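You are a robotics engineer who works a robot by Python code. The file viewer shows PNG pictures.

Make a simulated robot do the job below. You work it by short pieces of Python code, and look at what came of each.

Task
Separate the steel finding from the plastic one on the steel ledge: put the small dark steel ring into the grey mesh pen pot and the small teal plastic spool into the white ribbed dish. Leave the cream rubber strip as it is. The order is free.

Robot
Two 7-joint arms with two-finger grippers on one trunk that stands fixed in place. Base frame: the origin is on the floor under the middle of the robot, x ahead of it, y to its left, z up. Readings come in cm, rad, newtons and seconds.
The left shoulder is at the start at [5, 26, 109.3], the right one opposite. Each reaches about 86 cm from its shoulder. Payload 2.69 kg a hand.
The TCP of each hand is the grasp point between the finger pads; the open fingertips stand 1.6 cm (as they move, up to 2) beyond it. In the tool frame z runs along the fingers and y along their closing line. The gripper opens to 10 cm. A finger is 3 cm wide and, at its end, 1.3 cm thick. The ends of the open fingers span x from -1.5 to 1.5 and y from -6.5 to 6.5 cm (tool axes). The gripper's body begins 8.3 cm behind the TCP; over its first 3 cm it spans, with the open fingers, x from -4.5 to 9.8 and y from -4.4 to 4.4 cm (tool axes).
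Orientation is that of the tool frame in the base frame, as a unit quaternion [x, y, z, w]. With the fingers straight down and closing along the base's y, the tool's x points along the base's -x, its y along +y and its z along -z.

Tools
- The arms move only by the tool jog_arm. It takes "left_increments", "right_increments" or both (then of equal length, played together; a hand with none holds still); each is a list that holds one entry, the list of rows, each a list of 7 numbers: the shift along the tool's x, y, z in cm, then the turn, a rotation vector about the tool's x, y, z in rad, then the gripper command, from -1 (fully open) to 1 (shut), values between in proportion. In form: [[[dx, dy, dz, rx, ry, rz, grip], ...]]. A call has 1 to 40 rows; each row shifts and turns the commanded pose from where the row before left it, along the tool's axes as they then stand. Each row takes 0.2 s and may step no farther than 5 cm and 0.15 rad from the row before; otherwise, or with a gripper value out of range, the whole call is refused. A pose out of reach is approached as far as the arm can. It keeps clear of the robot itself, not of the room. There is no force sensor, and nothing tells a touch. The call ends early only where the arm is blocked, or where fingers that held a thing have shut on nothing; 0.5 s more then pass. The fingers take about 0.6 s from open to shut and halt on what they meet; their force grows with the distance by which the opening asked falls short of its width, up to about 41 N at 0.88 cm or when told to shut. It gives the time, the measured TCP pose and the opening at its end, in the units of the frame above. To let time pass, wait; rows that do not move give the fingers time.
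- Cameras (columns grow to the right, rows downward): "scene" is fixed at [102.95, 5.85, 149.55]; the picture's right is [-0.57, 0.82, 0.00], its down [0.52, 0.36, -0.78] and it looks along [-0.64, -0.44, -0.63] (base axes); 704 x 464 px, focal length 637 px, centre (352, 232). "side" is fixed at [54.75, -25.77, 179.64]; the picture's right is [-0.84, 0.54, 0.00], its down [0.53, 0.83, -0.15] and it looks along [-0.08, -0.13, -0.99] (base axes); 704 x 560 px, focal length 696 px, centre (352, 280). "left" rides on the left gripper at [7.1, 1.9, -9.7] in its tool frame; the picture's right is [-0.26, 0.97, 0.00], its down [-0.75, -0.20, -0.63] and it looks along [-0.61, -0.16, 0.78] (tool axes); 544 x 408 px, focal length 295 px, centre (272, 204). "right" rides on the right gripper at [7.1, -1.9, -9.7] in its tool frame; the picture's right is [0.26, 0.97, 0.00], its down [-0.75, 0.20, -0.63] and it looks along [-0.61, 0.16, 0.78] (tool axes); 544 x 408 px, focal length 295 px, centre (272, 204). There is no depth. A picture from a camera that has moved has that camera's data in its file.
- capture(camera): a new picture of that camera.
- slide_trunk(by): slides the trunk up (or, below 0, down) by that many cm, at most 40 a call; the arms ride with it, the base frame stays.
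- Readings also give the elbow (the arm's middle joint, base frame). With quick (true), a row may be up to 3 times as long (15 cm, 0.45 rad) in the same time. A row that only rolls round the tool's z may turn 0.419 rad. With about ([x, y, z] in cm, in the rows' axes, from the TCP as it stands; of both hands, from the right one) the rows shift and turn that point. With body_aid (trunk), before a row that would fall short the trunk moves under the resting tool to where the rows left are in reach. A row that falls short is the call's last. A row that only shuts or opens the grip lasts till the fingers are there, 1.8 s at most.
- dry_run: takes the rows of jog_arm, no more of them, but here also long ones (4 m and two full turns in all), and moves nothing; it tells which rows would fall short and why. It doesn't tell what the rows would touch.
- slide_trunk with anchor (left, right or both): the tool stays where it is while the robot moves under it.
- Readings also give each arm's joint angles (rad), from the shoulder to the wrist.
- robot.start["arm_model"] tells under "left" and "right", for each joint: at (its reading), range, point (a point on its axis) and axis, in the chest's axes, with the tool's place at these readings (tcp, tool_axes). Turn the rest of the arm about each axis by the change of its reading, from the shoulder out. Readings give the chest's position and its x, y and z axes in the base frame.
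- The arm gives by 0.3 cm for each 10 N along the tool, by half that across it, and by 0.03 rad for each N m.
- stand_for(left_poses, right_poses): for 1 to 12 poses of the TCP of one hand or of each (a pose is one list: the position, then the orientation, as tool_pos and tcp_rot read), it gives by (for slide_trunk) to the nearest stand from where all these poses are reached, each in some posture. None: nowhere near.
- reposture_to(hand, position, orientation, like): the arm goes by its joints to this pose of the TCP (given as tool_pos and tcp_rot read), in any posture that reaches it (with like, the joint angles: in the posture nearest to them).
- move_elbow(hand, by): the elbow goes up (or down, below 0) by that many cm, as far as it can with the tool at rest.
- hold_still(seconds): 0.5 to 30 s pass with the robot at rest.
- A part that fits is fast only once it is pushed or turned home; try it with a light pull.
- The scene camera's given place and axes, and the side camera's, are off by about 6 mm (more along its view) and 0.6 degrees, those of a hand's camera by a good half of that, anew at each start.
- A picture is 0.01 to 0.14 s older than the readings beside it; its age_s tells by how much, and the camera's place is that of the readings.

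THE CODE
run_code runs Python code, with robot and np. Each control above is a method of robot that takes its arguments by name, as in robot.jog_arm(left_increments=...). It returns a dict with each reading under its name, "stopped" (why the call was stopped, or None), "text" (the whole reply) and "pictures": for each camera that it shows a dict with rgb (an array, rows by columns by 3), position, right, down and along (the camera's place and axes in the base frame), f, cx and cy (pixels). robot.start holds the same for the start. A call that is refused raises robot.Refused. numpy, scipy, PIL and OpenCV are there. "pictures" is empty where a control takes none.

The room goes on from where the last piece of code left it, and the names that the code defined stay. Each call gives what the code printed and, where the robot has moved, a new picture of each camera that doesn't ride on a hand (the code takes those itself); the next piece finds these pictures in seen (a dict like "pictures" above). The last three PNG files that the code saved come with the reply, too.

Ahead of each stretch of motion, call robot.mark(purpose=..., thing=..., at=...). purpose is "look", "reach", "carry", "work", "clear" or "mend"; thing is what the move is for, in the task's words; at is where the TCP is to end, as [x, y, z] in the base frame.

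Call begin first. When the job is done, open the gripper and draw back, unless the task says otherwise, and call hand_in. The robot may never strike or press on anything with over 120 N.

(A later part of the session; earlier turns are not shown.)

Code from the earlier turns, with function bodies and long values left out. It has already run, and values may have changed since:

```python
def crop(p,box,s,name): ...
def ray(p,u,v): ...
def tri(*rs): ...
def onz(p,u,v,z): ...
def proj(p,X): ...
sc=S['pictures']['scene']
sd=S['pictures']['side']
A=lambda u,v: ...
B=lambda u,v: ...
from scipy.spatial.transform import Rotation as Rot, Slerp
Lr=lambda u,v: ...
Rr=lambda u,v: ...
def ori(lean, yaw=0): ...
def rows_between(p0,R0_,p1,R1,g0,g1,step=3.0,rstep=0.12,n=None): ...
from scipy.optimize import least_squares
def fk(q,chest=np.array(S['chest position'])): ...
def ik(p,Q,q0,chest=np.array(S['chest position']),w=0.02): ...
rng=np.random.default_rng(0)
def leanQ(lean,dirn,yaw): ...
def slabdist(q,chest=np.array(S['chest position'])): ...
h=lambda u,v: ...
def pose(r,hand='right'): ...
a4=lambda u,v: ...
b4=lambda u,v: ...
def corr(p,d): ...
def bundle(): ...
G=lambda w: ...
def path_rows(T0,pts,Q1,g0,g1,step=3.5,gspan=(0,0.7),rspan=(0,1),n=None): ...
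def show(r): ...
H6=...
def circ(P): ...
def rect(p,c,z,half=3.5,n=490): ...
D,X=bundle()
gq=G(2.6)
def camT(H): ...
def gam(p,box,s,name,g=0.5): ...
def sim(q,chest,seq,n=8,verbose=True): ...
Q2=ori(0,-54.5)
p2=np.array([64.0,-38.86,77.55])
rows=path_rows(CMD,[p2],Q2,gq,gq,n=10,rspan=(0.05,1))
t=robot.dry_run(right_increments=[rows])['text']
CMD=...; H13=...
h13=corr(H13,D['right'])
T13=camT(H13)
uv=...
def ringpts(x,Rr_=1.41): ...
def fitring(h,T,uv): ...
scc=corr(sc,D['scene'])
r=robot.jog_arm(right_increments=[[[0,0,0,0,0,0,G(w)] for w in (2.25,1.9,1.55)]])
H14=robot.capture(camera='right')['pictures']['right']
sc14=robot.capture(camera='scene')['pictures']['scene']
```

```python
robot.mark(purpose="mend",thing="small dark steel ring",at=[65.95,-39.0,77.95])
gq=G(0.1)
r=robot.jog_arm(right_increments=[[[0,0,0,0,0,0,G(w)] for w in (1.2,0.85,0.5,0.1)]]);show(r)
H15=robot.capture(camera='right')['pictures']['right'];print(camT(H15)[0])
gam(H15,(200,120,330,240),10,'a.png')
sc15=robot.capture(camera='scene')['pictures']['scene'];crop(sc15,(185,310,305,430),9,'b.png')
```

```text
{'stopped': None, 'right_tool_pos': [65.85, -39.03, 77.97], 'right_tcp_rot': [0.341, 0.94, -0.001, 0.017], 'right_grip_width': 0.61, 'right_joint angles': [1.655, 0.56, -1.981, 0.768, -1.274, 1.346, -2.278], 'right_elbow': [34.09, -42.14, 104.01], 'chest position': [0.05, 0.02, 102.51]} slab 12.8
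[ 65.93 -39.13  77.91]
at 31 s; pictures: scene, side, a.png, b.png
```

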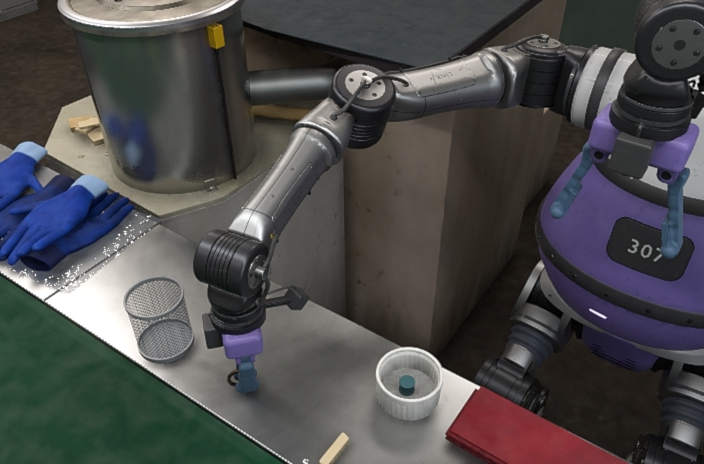

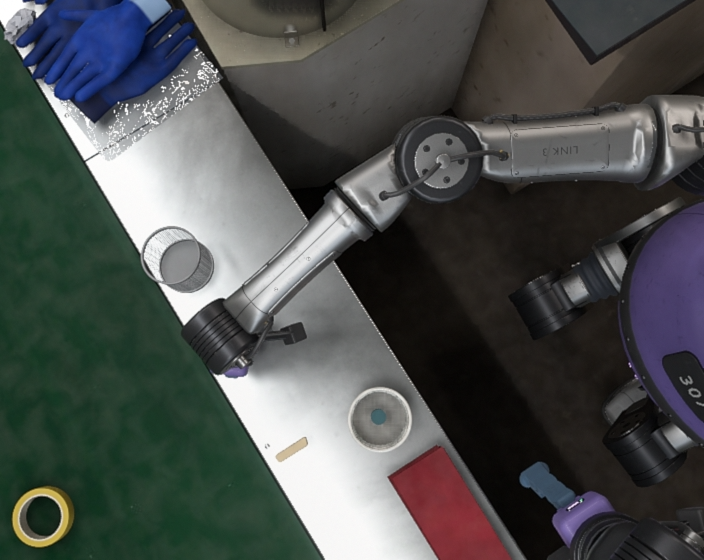

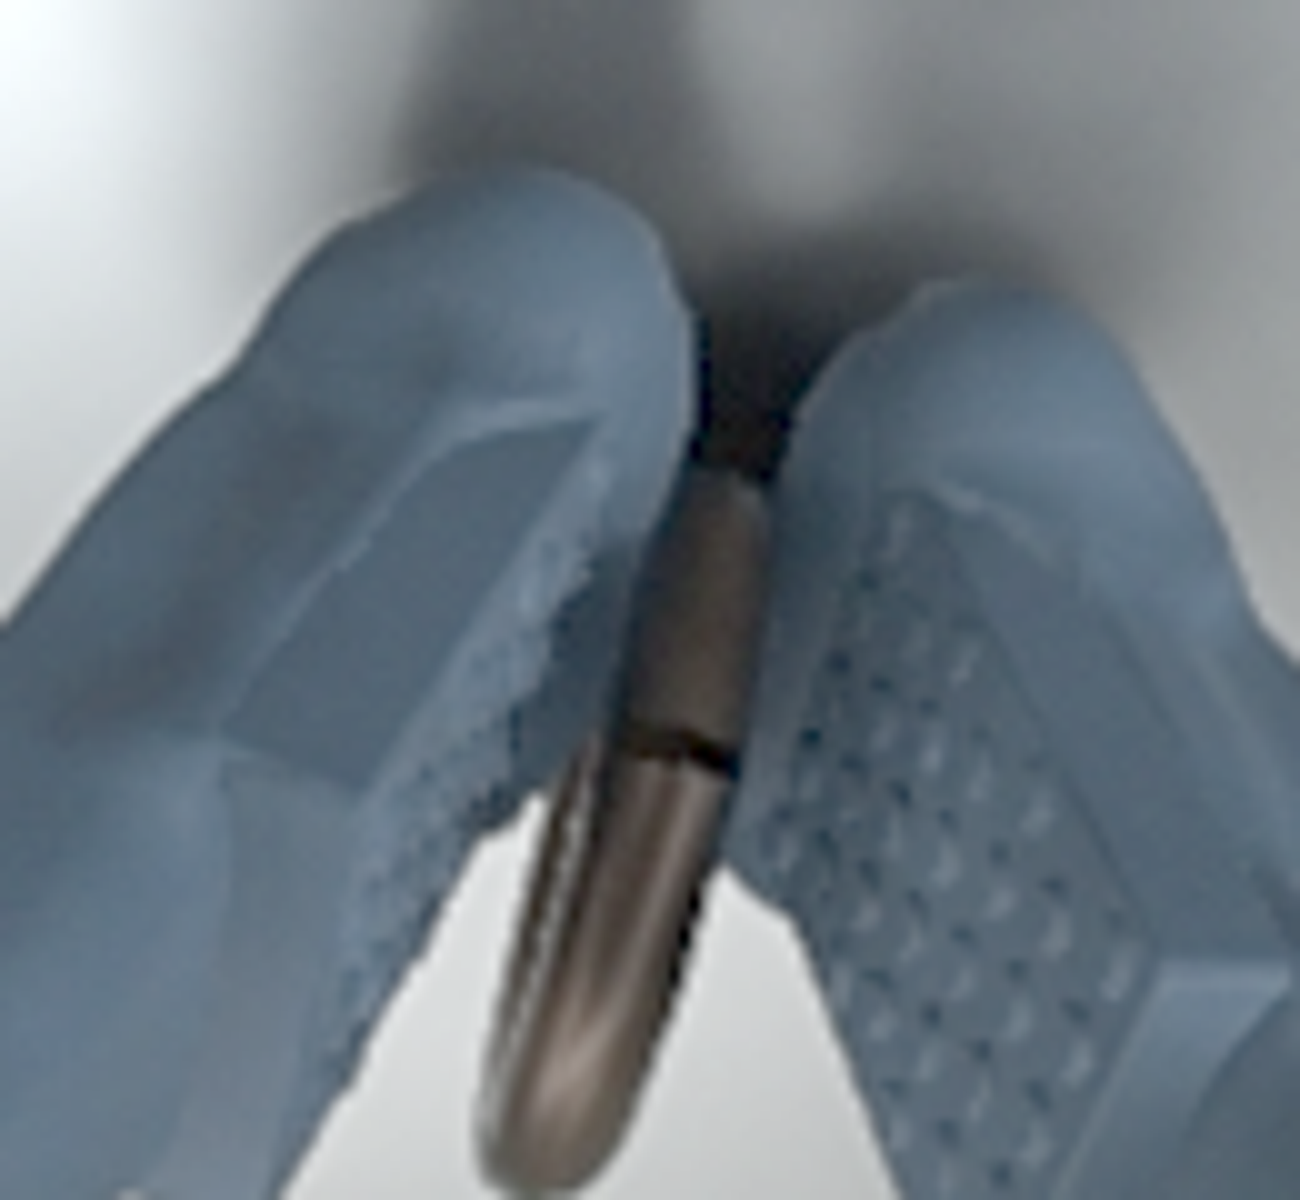

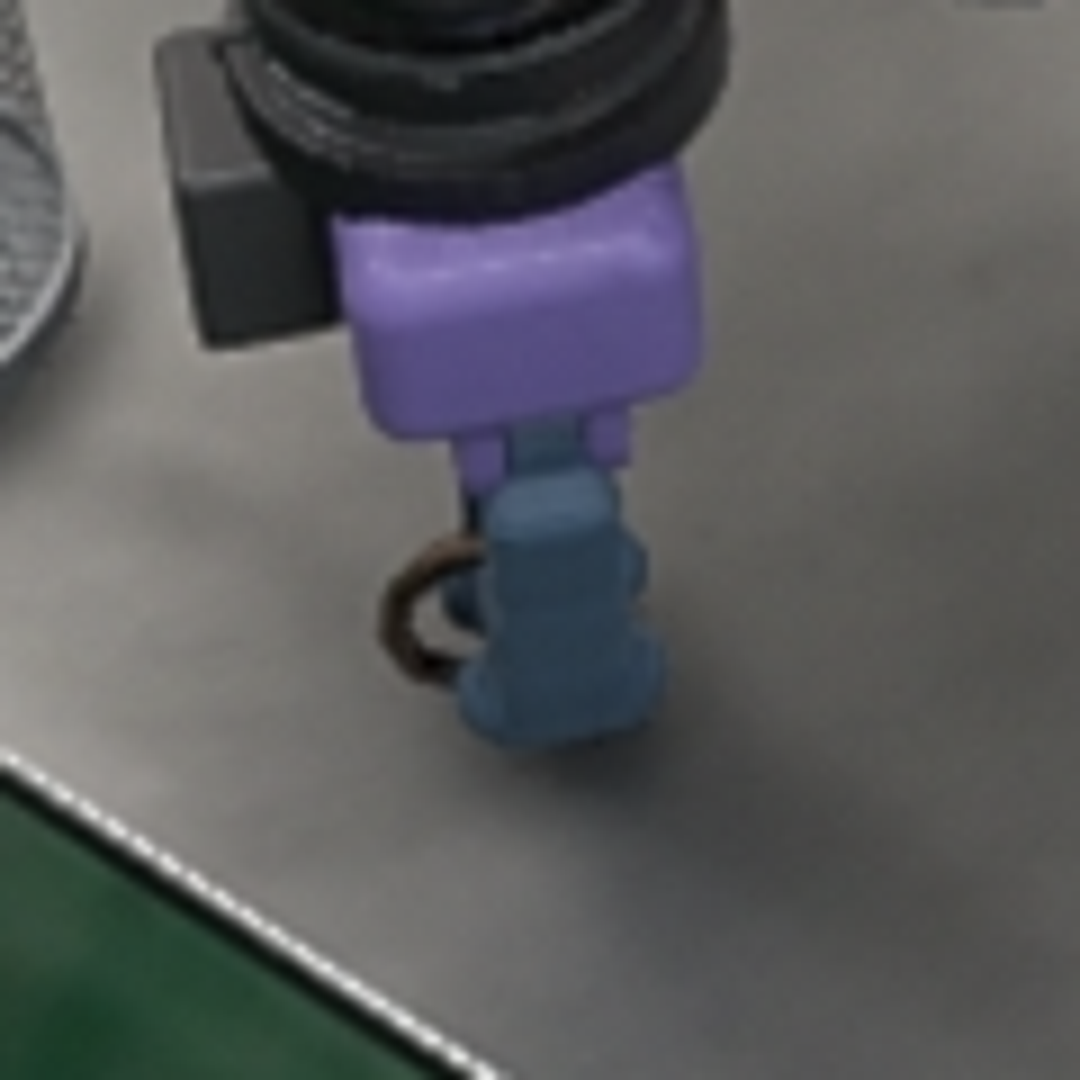

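```python
T=pose(r);T=((T[0]+camT(H15)[0])/2,T[1])
rows=path_rows(T,[T[0]+[0,0,2.0]],T[1],gq,gq,n=3)
robot.mark(purpose="carry",thing="small dark steel ring",at=[66.7,-54.0,84.5])
r=robot.jog_arm(right_increments=[rows]);show(r)
H16=robot.capture(camera='right')['pictures']['right'];print(camT(H16)[0])
gam(H16,(0,0,544,408),3,'a.png',0.7)
sc16=robot.capture(camera='scene')['pictures']['scene'];crop(sc16,(185,300,305,420),9,'b.png')
# pot rim
sdc=corr(sd,D['side'])
print('outer',circ([onz(sdc,*b4(u,v),85.45) for u,v in [(83,225),(205,103),(323,215),(203,337)]]))
print('inner',circ([onz(sdc,*b4(u,v),85.45) for u,v in [(95,225),(205,114),(313,215),(203,327)]]))
# finger back line at a small opening, from the hand picture (tool x = 0.8)
h16=corr(H16,D['right']);T16=camT(H16)
def ontool(h,T,u,v,x):
    o,d=ray(h,u,v);o=T[1].inv().apply(o-T[0]);d=T[1].inv().apply(d);return o+d*(x-o[0])/d[0]
for u,v in [(640,440),(560,550),(450,680),(350,795),(90,990)]: print(ontool(corr(H6,D['right']),camT(H6),u/3,v/3,0.8))
```

```text
{'stopped': None, 'right_tool_pos': [65.86, -39.05, 79.9], 'right_tcp_rot': [0.341, 0.94, -0.001, 0.017], 'right_grip_width': 0.61, 'right_joint angles': [1.688, 0.567, -1.974, 0.78, -1.276, 1.377, -2.274], 'right_elbow': [33.68, -42.13, 104.93], 'chest position': [0.06, 0.01, 102.51]} slab 12.7
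[ 65.86 -39.12  79.9 ]
outer (array([ 66.96, -54.16]), 4.12)
inner (array([ 66.95, -54.12]), 3.75)
[ 0.8  -2.6   1.32]
[ 0.8  -3.09 -1.48]
[ 0.8  -3.6  -3.73]
[ 0.8  -3.94 -5.13]
[ 0.8  -4.82 -6.84]
at 32 s; pictures: scene, side, a.png, b.png
```

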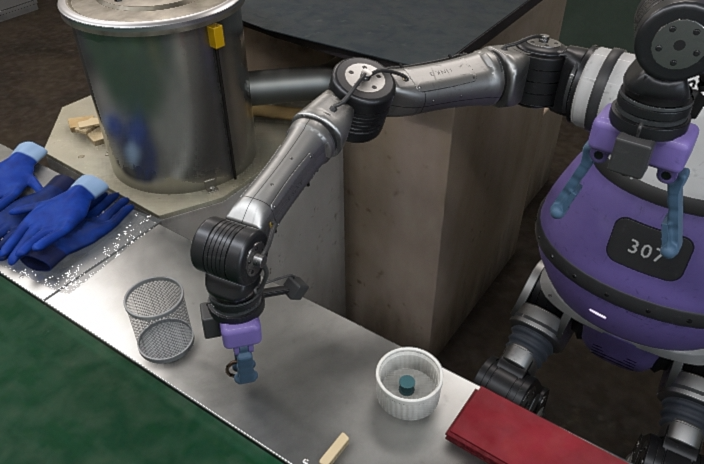

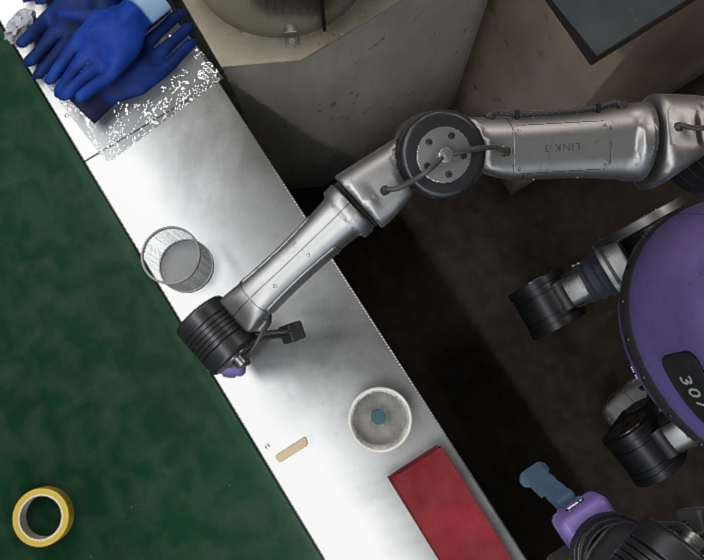

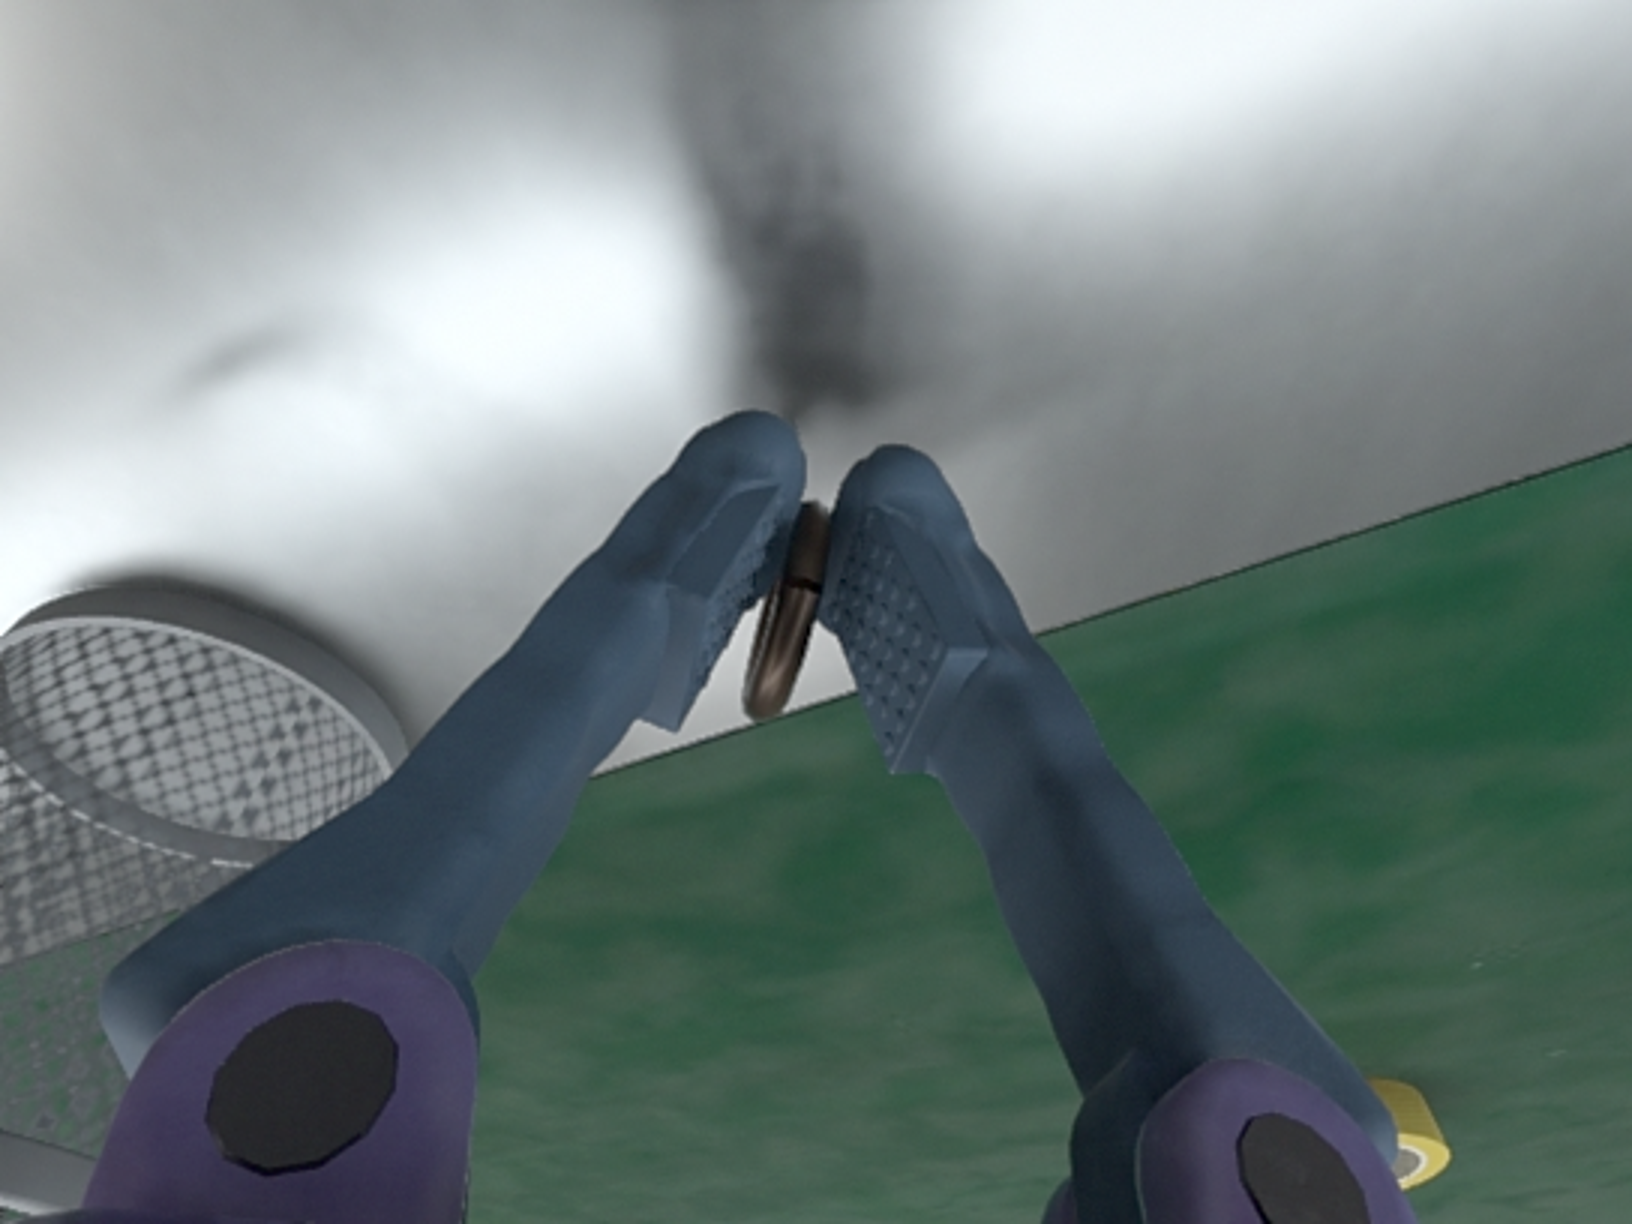

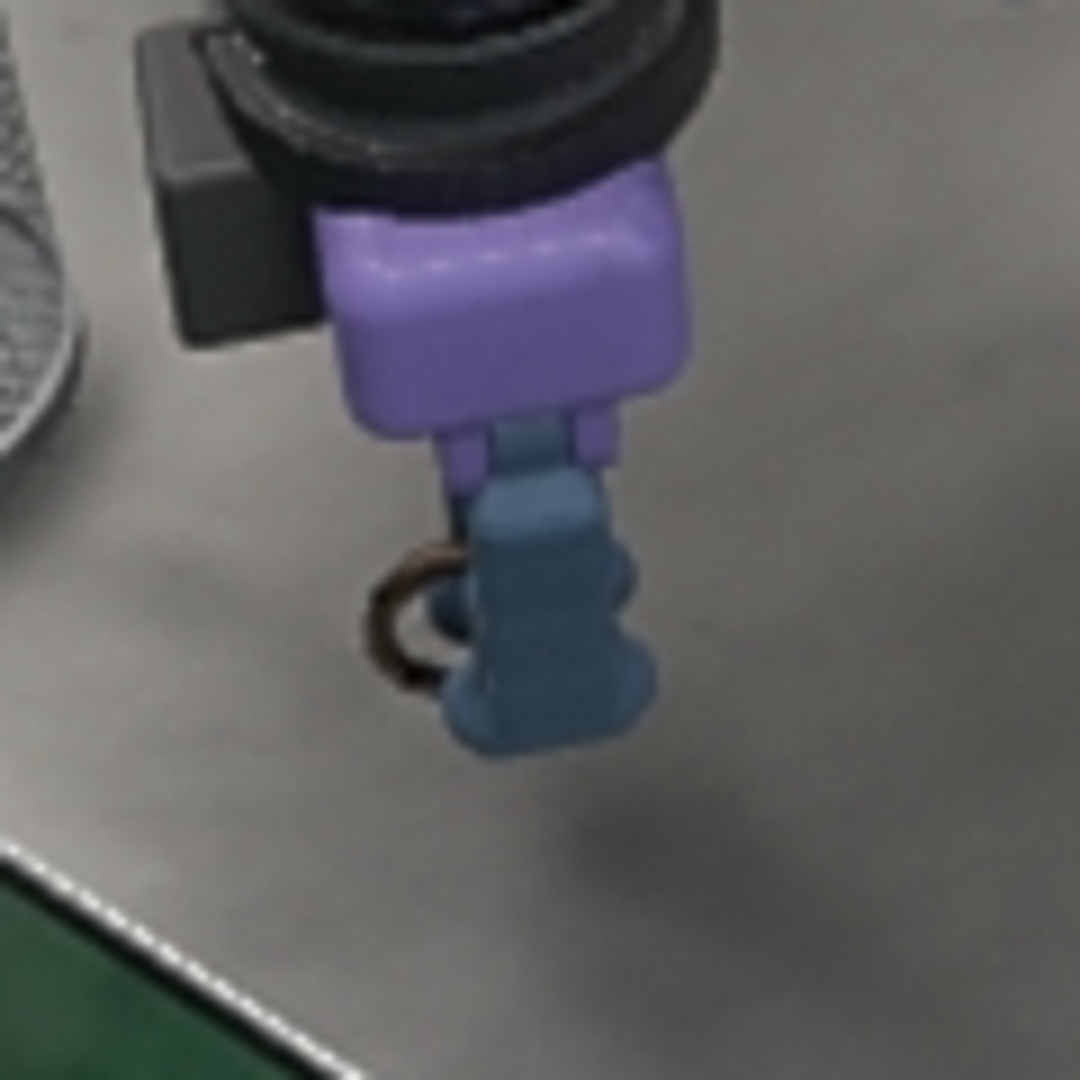

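```python
T=pose(r)
Qp=leanQ(11,-30,-44)
hov=np.array([66.6,-53.85,89.0])
rows=path_rows(T,[[65.5,-39.3,90.5],[66.3,-52.5,92.0],hov],Qp,gq,gq,step=3.2,rspan=(0,0.8))
print(path_rows.last)
sim(np.array(r['right_joint angles']),np.array(r['chest position']),[('up',[65.7,-42,89],leanQ(6,-33,-42),0),('hov',hov,Qp,0),('in',hov-[0,0,5],Qp,0)])
t=robot.dry_run(right_increments=[rows])['text'];print(t)
if t.startswith('every'):
    robot.mark(purpose="carry",thing="small dark steel ring",at=[66.9,-54.1,84.0])
    r=robot.jog_arm(right_increments=[rows]);show(r)
    H17=robot.capture(camera='right')['pictures']['right'];print(camT(H17)[0])
    gam(H17,(0,0,544,408),3,'a.png',0.8)
    sc17=robot.capture(camera='scene')['pictures']['scene'];crop(sc17,(90,220,220,370),7,'b.png')
```

```text
[[ 65.83 -39.08  80.79]
 [ 65.78 -39.21  82.36]
 [ 65.73 -39.55  84.5 ]
 [ 65.69 -40.35  87.01]
 [ 65.71 -41.97  89.44]
 [ 65.82 -44.56  90.98]
 [ 66.   -47.45  91.38]
 [ 66.18 -50.08  91.29]
 [ 66.37 -52.15  90.7 ]
 [ 66.52 -53.38  89.75]
 [ 66.6  -53.85  89.  ]]
up [ 1.85  0.63 -1.98  0.83 -1.31  1.47 -2.25] [ 31.98 -43.87 109.45] slab 12.4 err 0.0
hov [ 1.79  0.64 -1.97  0.49 -1.32  1.42 -2.55] [ 32.1  -44.3  107.65] slab 11.9 err 0.0
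in [ 1.71  0.67 -1.97  0.54 -1.31  1.33 -2.52] [ 31.93 -45.   105.55] slab 11.6 err 0.0
every row is in reach
{'stopped': None, 'right_tool_pos': [66.53, -53.73, 89.02], 'right_tcp_rot': [0.372, 0.924, -0.015, 0.092], 'right_grip_width': 0.61, 'right_joint angles': [1.773, 0.63, -1.932, 0.468, -1.349, 1.435, -2.559], 'right_elbow': [32.08, -43.91, 107.11], 'chest position': [0.06, 0.02, 102.51]} slab 12.2
[ 66.72 -53.82  89.08]
at 34 s; pictures: scene, side, a.png, b.png
```

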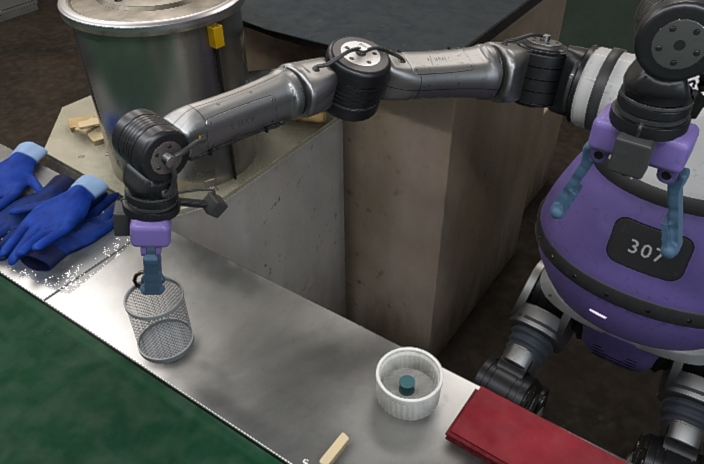

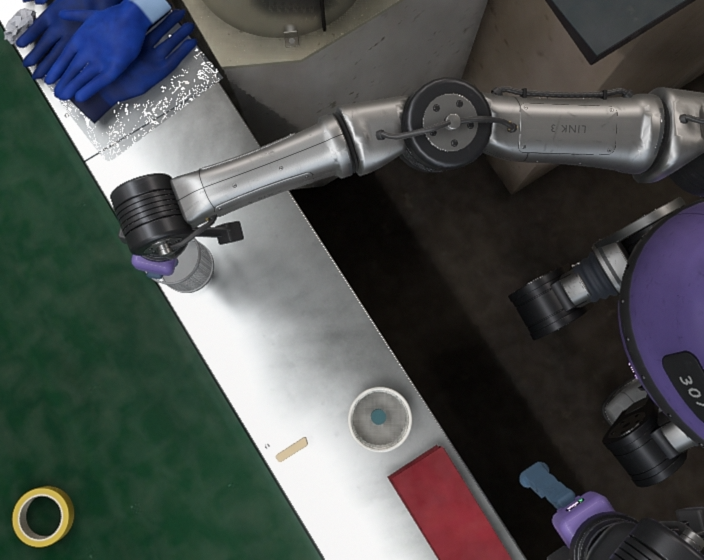

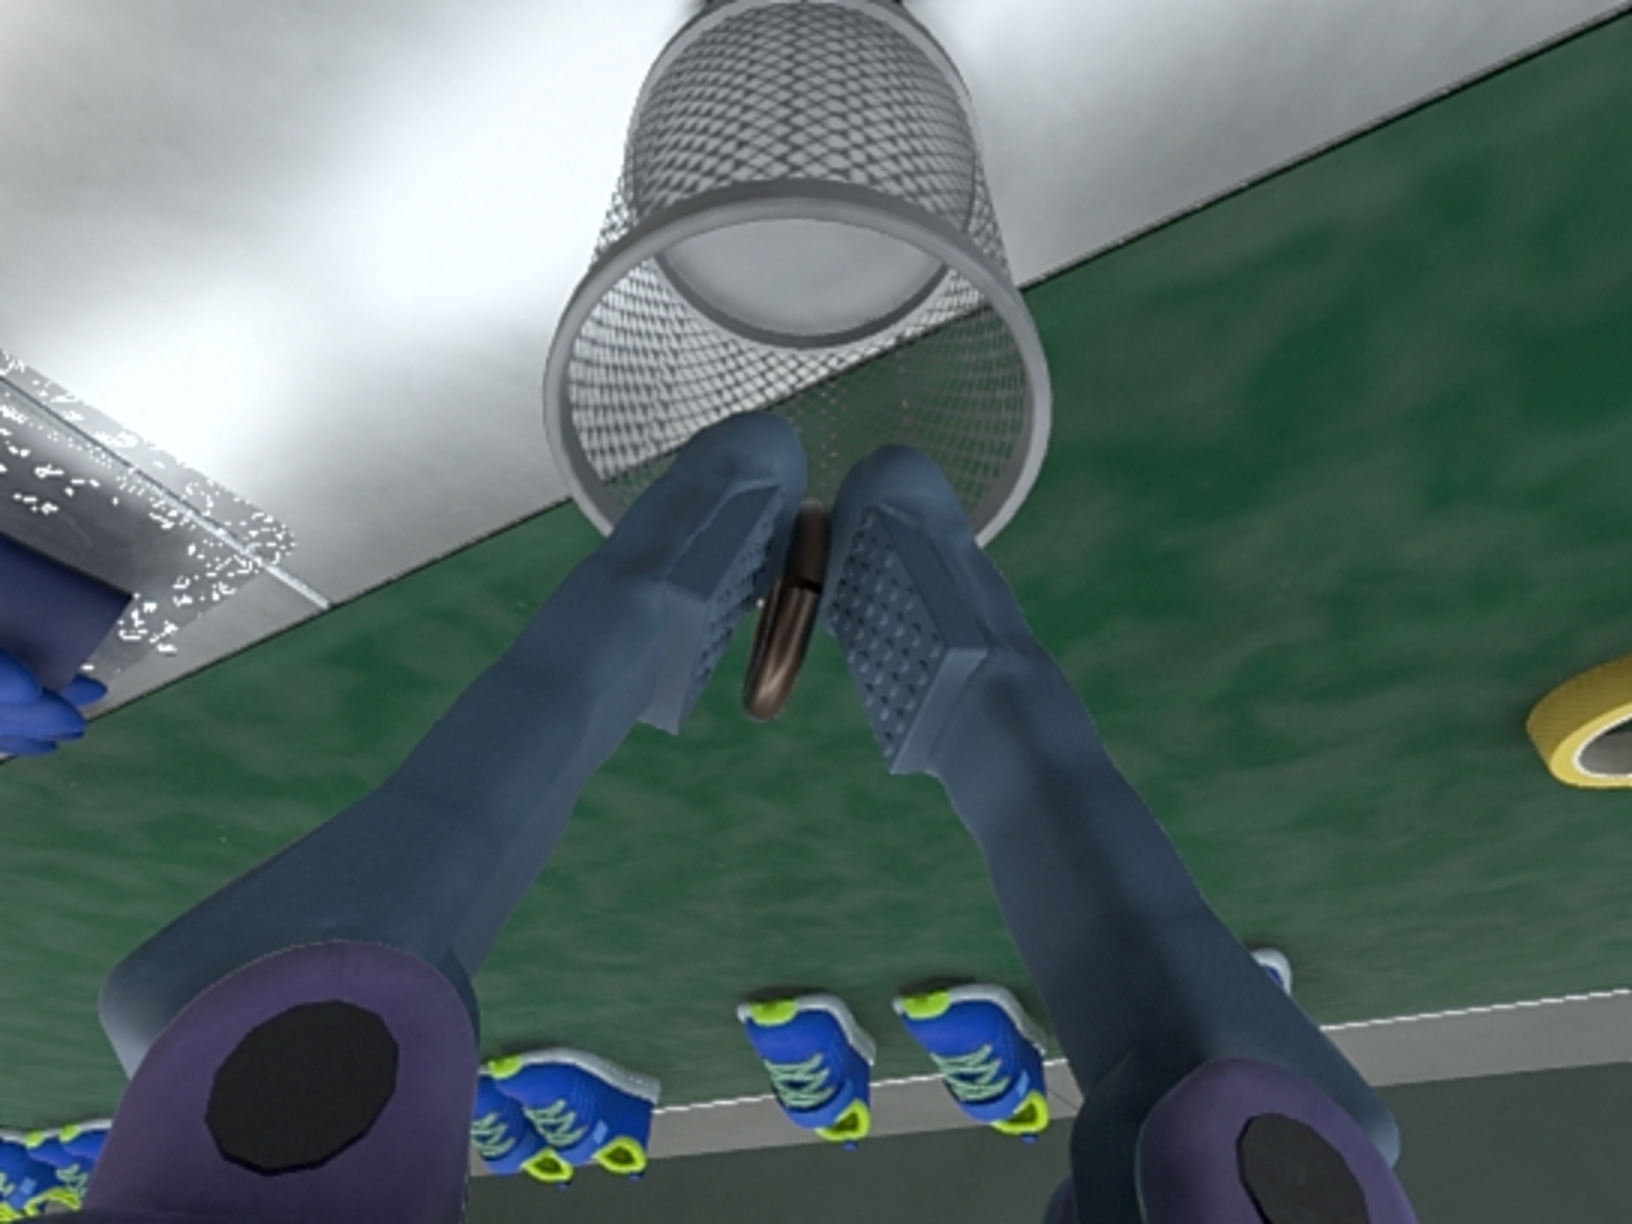

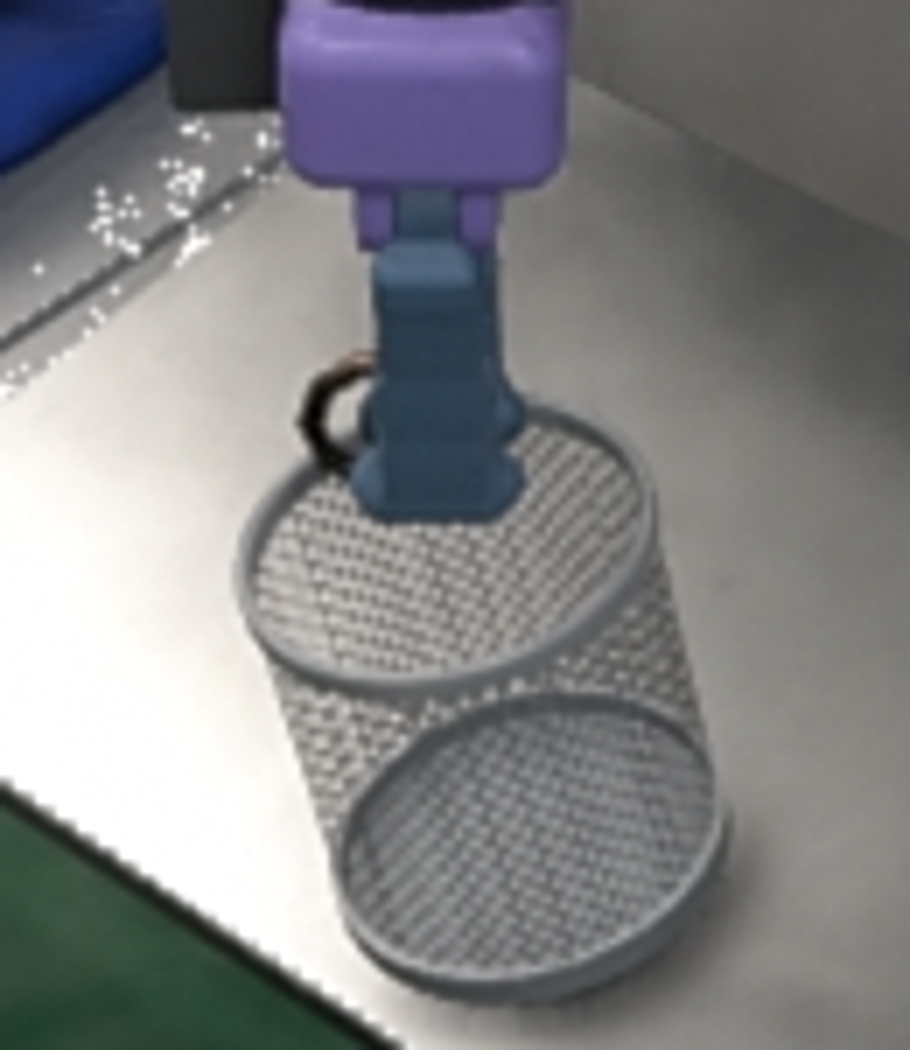

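```python
h17=corr(H17,D['right']);T17=camT(H17)
c,rad=circ([onz(h17,u/3,v/3,85.5) for u,v in [(542,400),(600,272),(800,195),(1010,285),(1052,405),(990,542),(600,533)]]);print(c,rad)
if np.linalg.norm(c-[66.96,-54.12])<0.5:
    c=(c+[66.96,-54.12])/2
    tg=np.r_[c,85.5]+Qp.apply([0,0,1.65]);print(tg)
    T=pose(r);T=((T[0]+T17[0])/2,T[1])
    rows=path_rows(T,[tg],Qp,gq,gq,step=1.6)
    t=robot.dry_run(right_increments=[rows])['text'];print(t)
    if t.startswith('every'):
        robot.mark(purpose="carry",thing="small dark steel ring",at=[float(x) for x in tg])
        r=robot.jog_arm(right_increments=[rows]);show(r)
        if r['stopped'] is None and np.linalg.norm(r['right_tool_pos']-tg)<0.5:
            robot.mark(purpose="clear",thing="small dark steel ring",at=[float(x) for x in tg])
            r=robot.jog_arm(right_increments=[[[0,0,0,0,0,0,G(1.5)]]]);show(r)
        H18=robot.capture(camera='right')['pictures']['right']
        gam(H18,(0,0,544,408),3,'a.png',0.8)
        sc18=robot.capture(camera='scene')['pictures']['scene'];crop(sc18,(90,220,220,370),7,'b.png')
```

```text
[ 67.16 -54.28] 4.21
[ 67.33 -54.36  83.88]
every row is in reach
{'stopped': None, 'right_tool_pos': [67.4, -54.25, 83.85], 'right_tcp_rot': [0.373, 0.923, -0.012, 0.098], 'right_grip_width': 0.61, 'right_joint angles': [1.667, 0.604, -1.909, 0.389, -1.335, 1.346, -2.599], 'right_elbow': [33.25, -43.34, 104.64], 'chest position': [0.06, 0.01, 102.51]} slab 12.3
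{'stopped': None, 'right_tool_pos': [67.41, -54.24, 83.86], 'right_tcp_rot': [0.373, 0.922, -0.013, 0.099], 'right_grip_width': 1.49, 'right_joint angles': [1.667, 0.602, -1.909, 0.389, -1.335, 1.346, -2.599], 'right_elbow': [33.25, -43.34, 104.64], 'chest position': [0.06, 0.01, 102.51]} slab 12.3
at 36 s; pictures: scene, side, a.png, b.png
```

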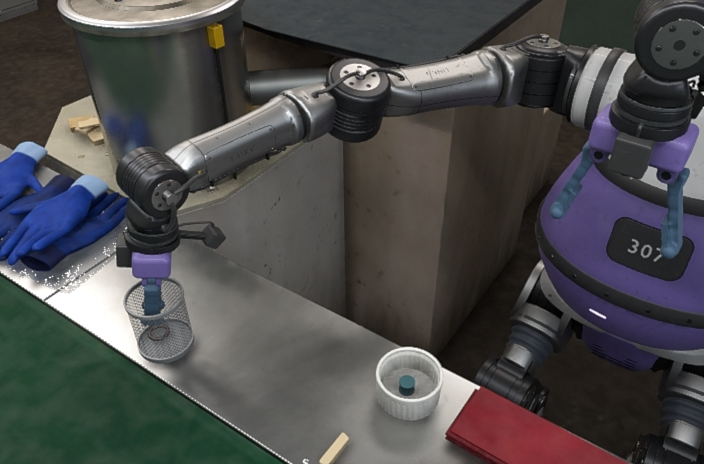

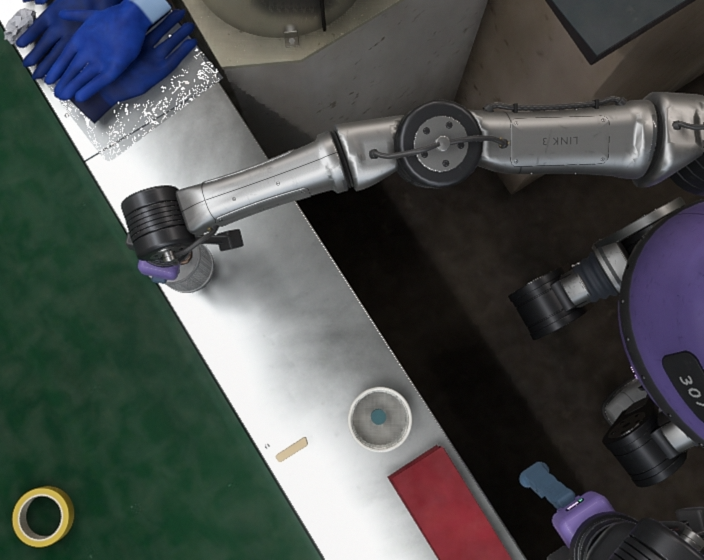

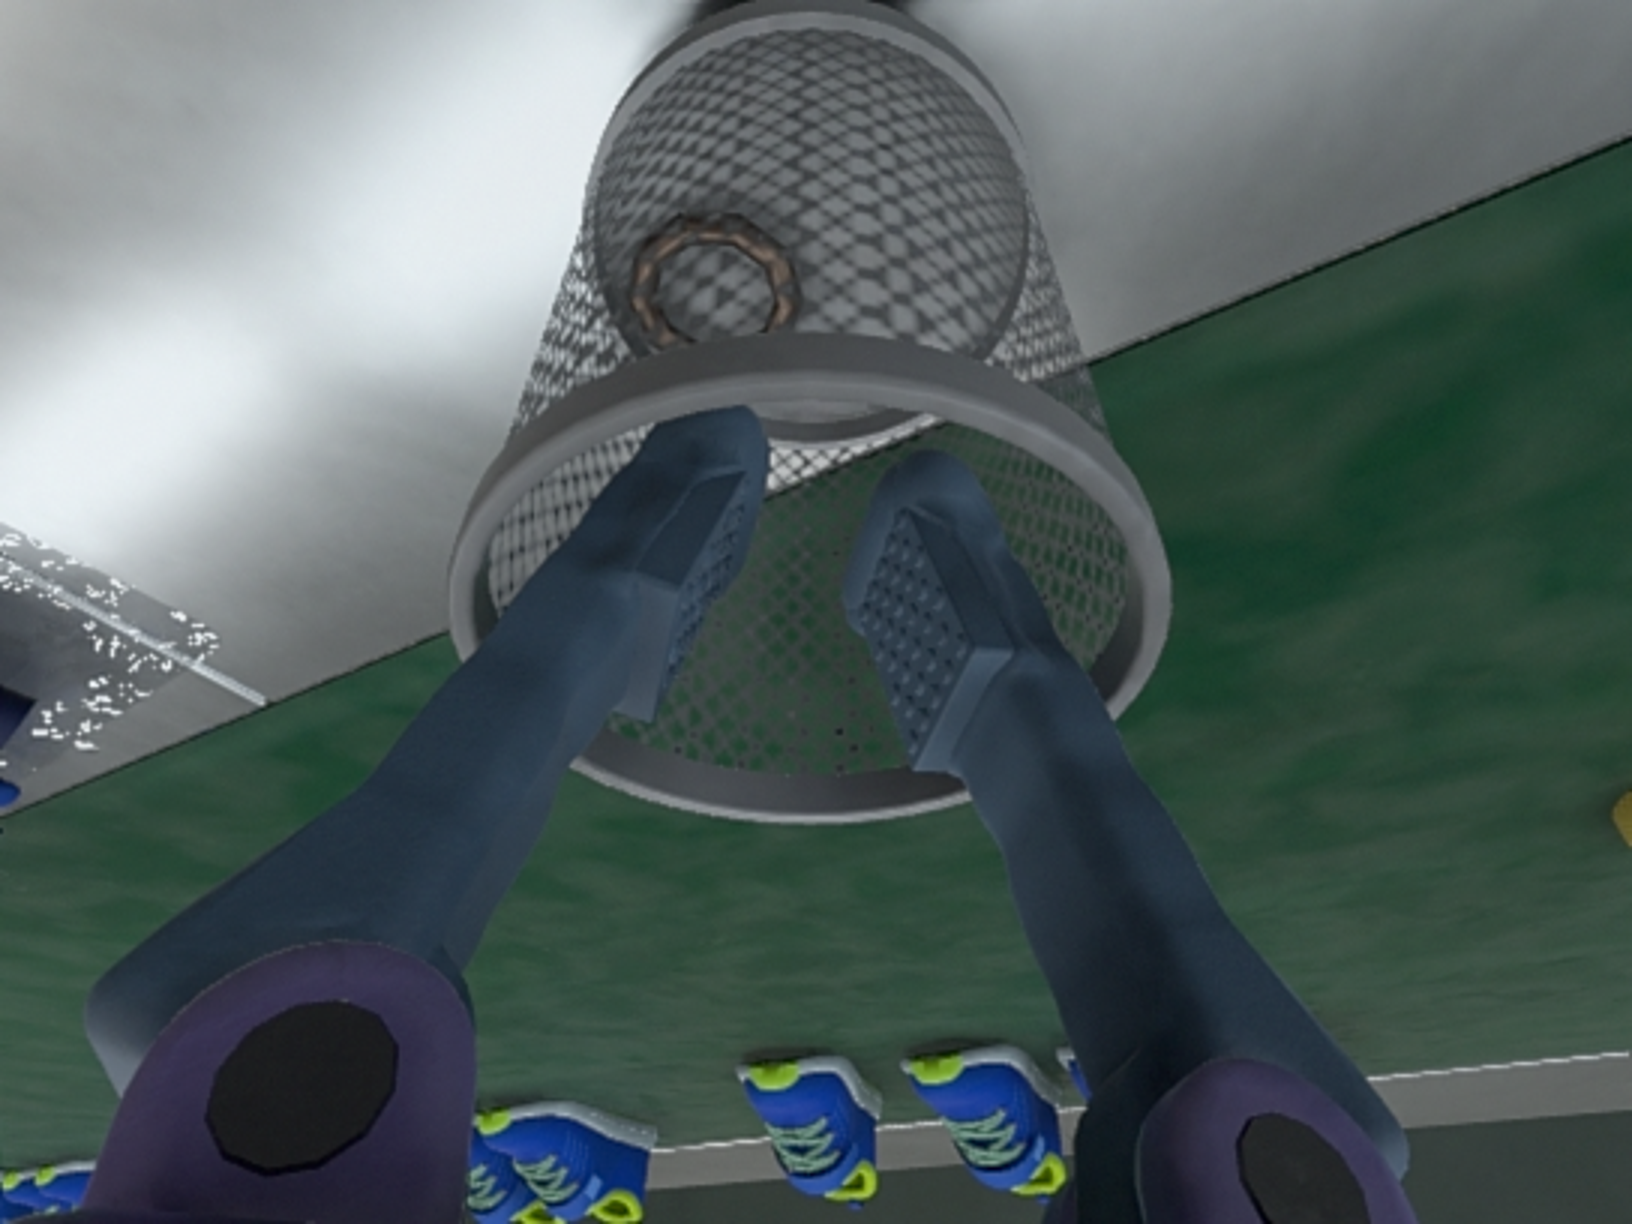

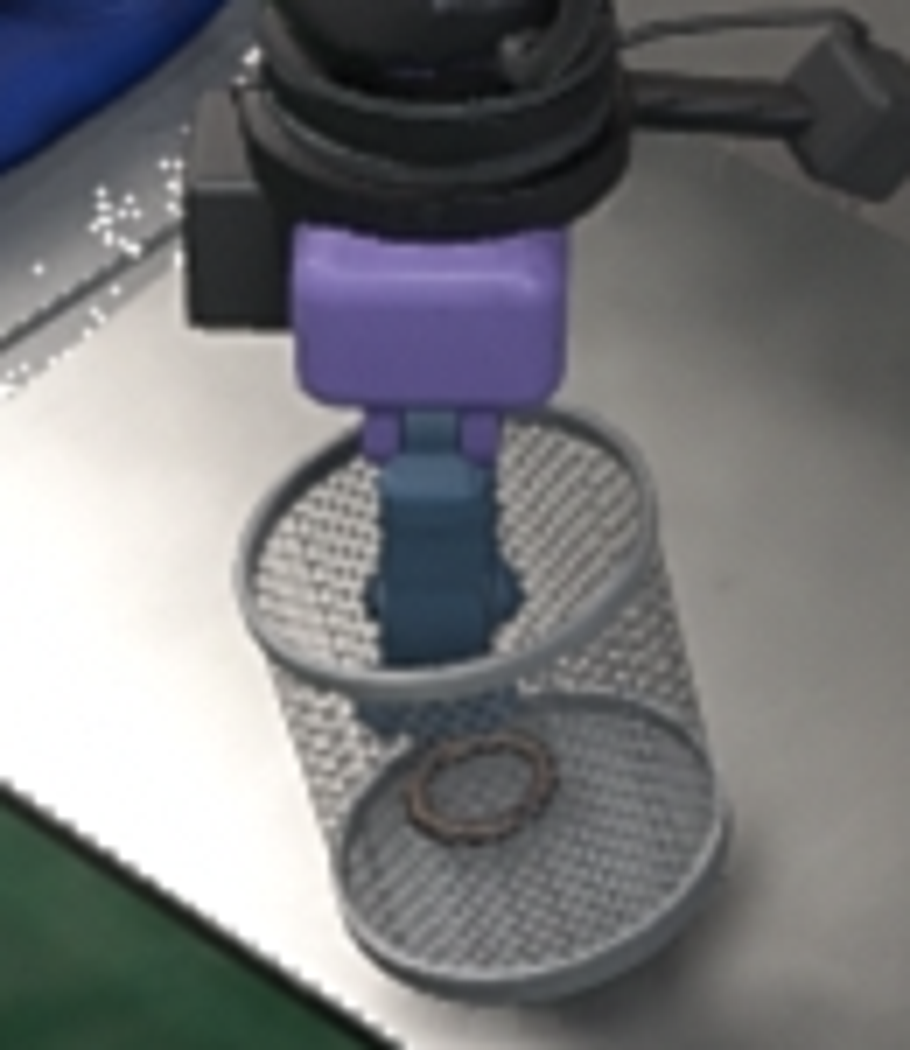

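```python
T=pose(r);end=[61.5,-44.0,100.0];Qe=leanQ(6,-25,-40)
sim(np.array(r['right_joint angles']),np.array(r['chest position']),[('up',T[0]+T[1].apply([0,0,-8]),T[1],0),('end',end,Qe,0)])
rows=path_rows(T,[T[0]+[-0.4,0.25,4],T[0]+[-1,0.6,10.5],end],Qe,G(1.5),-1,step=3.5,gspan=(0.5,1),rspan=(0.35,1))
print(np.c_[path_rows.last,[x[6] for x in rows]])
t=robot.dry_run(right_increments=[rows])['text'];print(t)
if t.startswith('every'):
    robot.mark(purpose="clear",thing="grey mesh pen pot",at=end)
    r=robot.jog_arm(right_increments=[rows]);show(r)
    crop(robot.capture(camera='scene')['pictures']['scene'],(100,250,460,464),4,'a.png')
    crop(robot.capture(camera='side')['pictures']['side'],(120,200,440,480),4,'b.png')
```

```text
up [ 1.84  0.68 -1.93  0.57 -1.37  1.46 -2.51] [ 31.15 -45.24 108.93] slab 11.8 err 0.0
end [ 2.05  0.73 -1.92  0.93 -1.34  1.68 -2.28] [ 28.38 -46.55 113.73] slab 11.4 err 0.0
[[ 67.32 -54.18  84.8    0.7 ]
 [ 67.15 -54.08  86.5    0.7 ]
 [ 66.92 -53.94  88.85   0.7 ]
 [ 66.63 -53.72  91.65   0.7 ]
 [ 65.73 -52.15  94.11   0.7 ]
 [ 64.59 -50.01  96.02   0.36]
 [ 63.5  -47.9   97.55   0.02]
 [ 62.57 -46.09  98.74  -0.32]
 [ 61.88 -44.75  99.56  -0.66]
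 [ 61.5  -44.   100.    -1.  ]]
every row is in reach
{'stopped': None, 'right_tool_pos': [61.59, -44.31, 99.98], 'right_tcp_rot': [0.345, 0.937, -0.005, 0.052], 'right_grip_width': 10.0, 'right_joint angles': [2.061, 0.716, -1.958, 0.915, -1.311, 1.667, -2.29], 'right_elbow': [28.45, -46.36, 114.18], 'chest position': [0.06, 0.01, 102.5]} slab 11.8
at 39 s; pictures: scene, side, a.png, b.png
```

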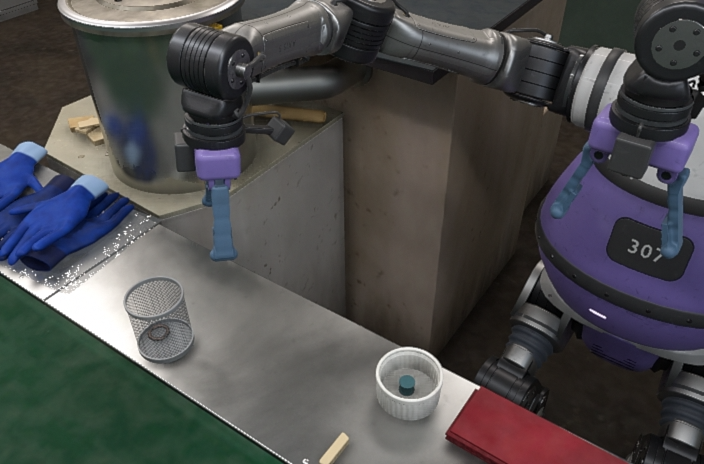

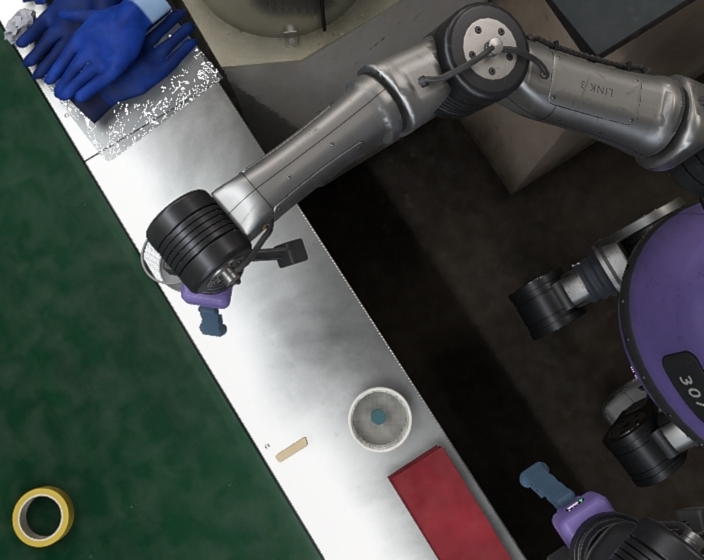

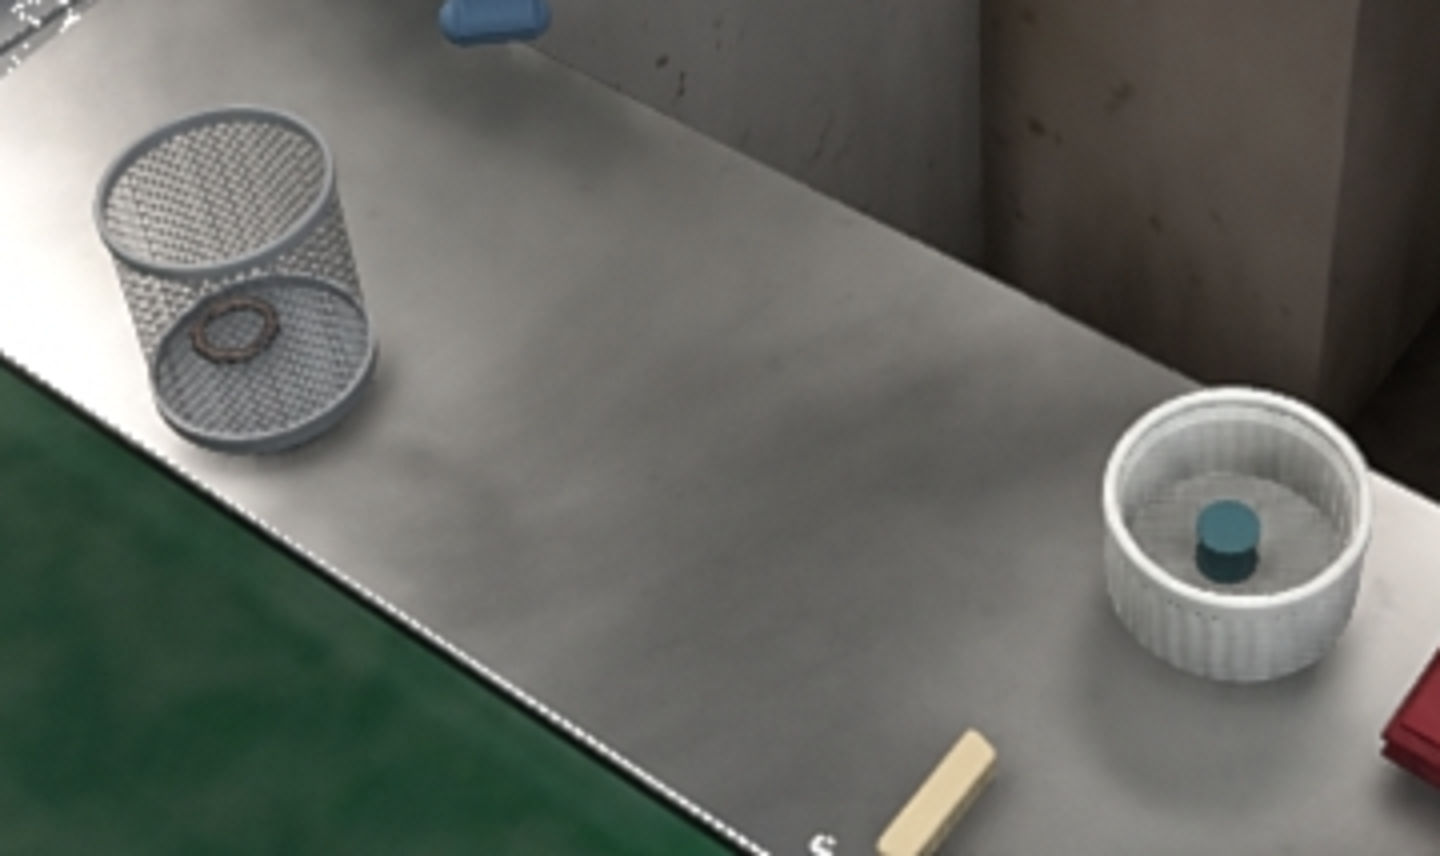

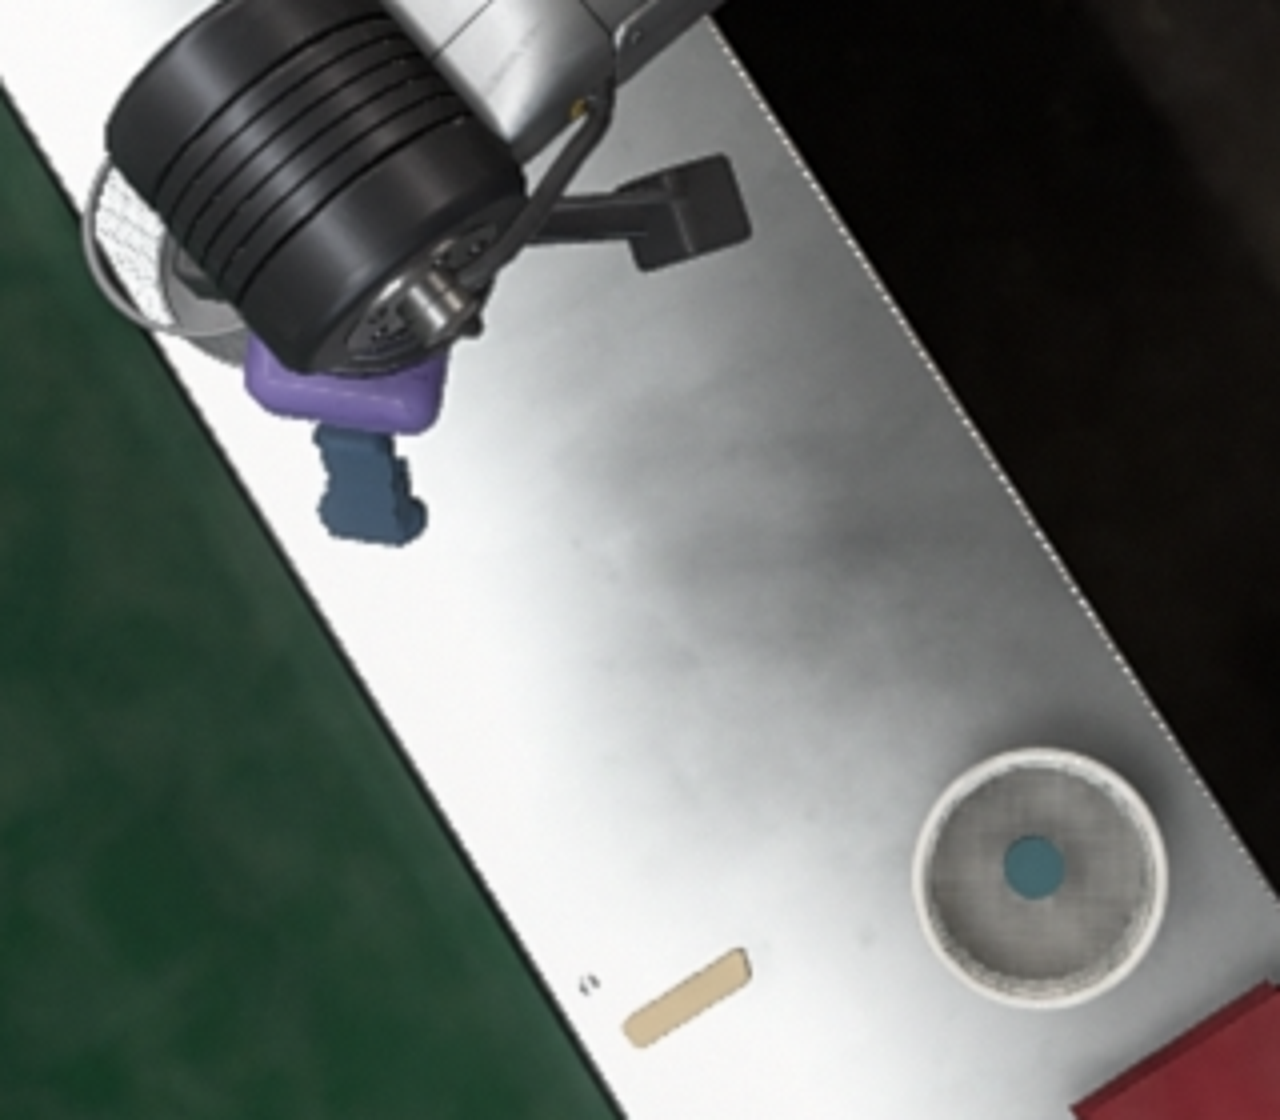

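Request:
hand_in()

```text
Handed in.
```

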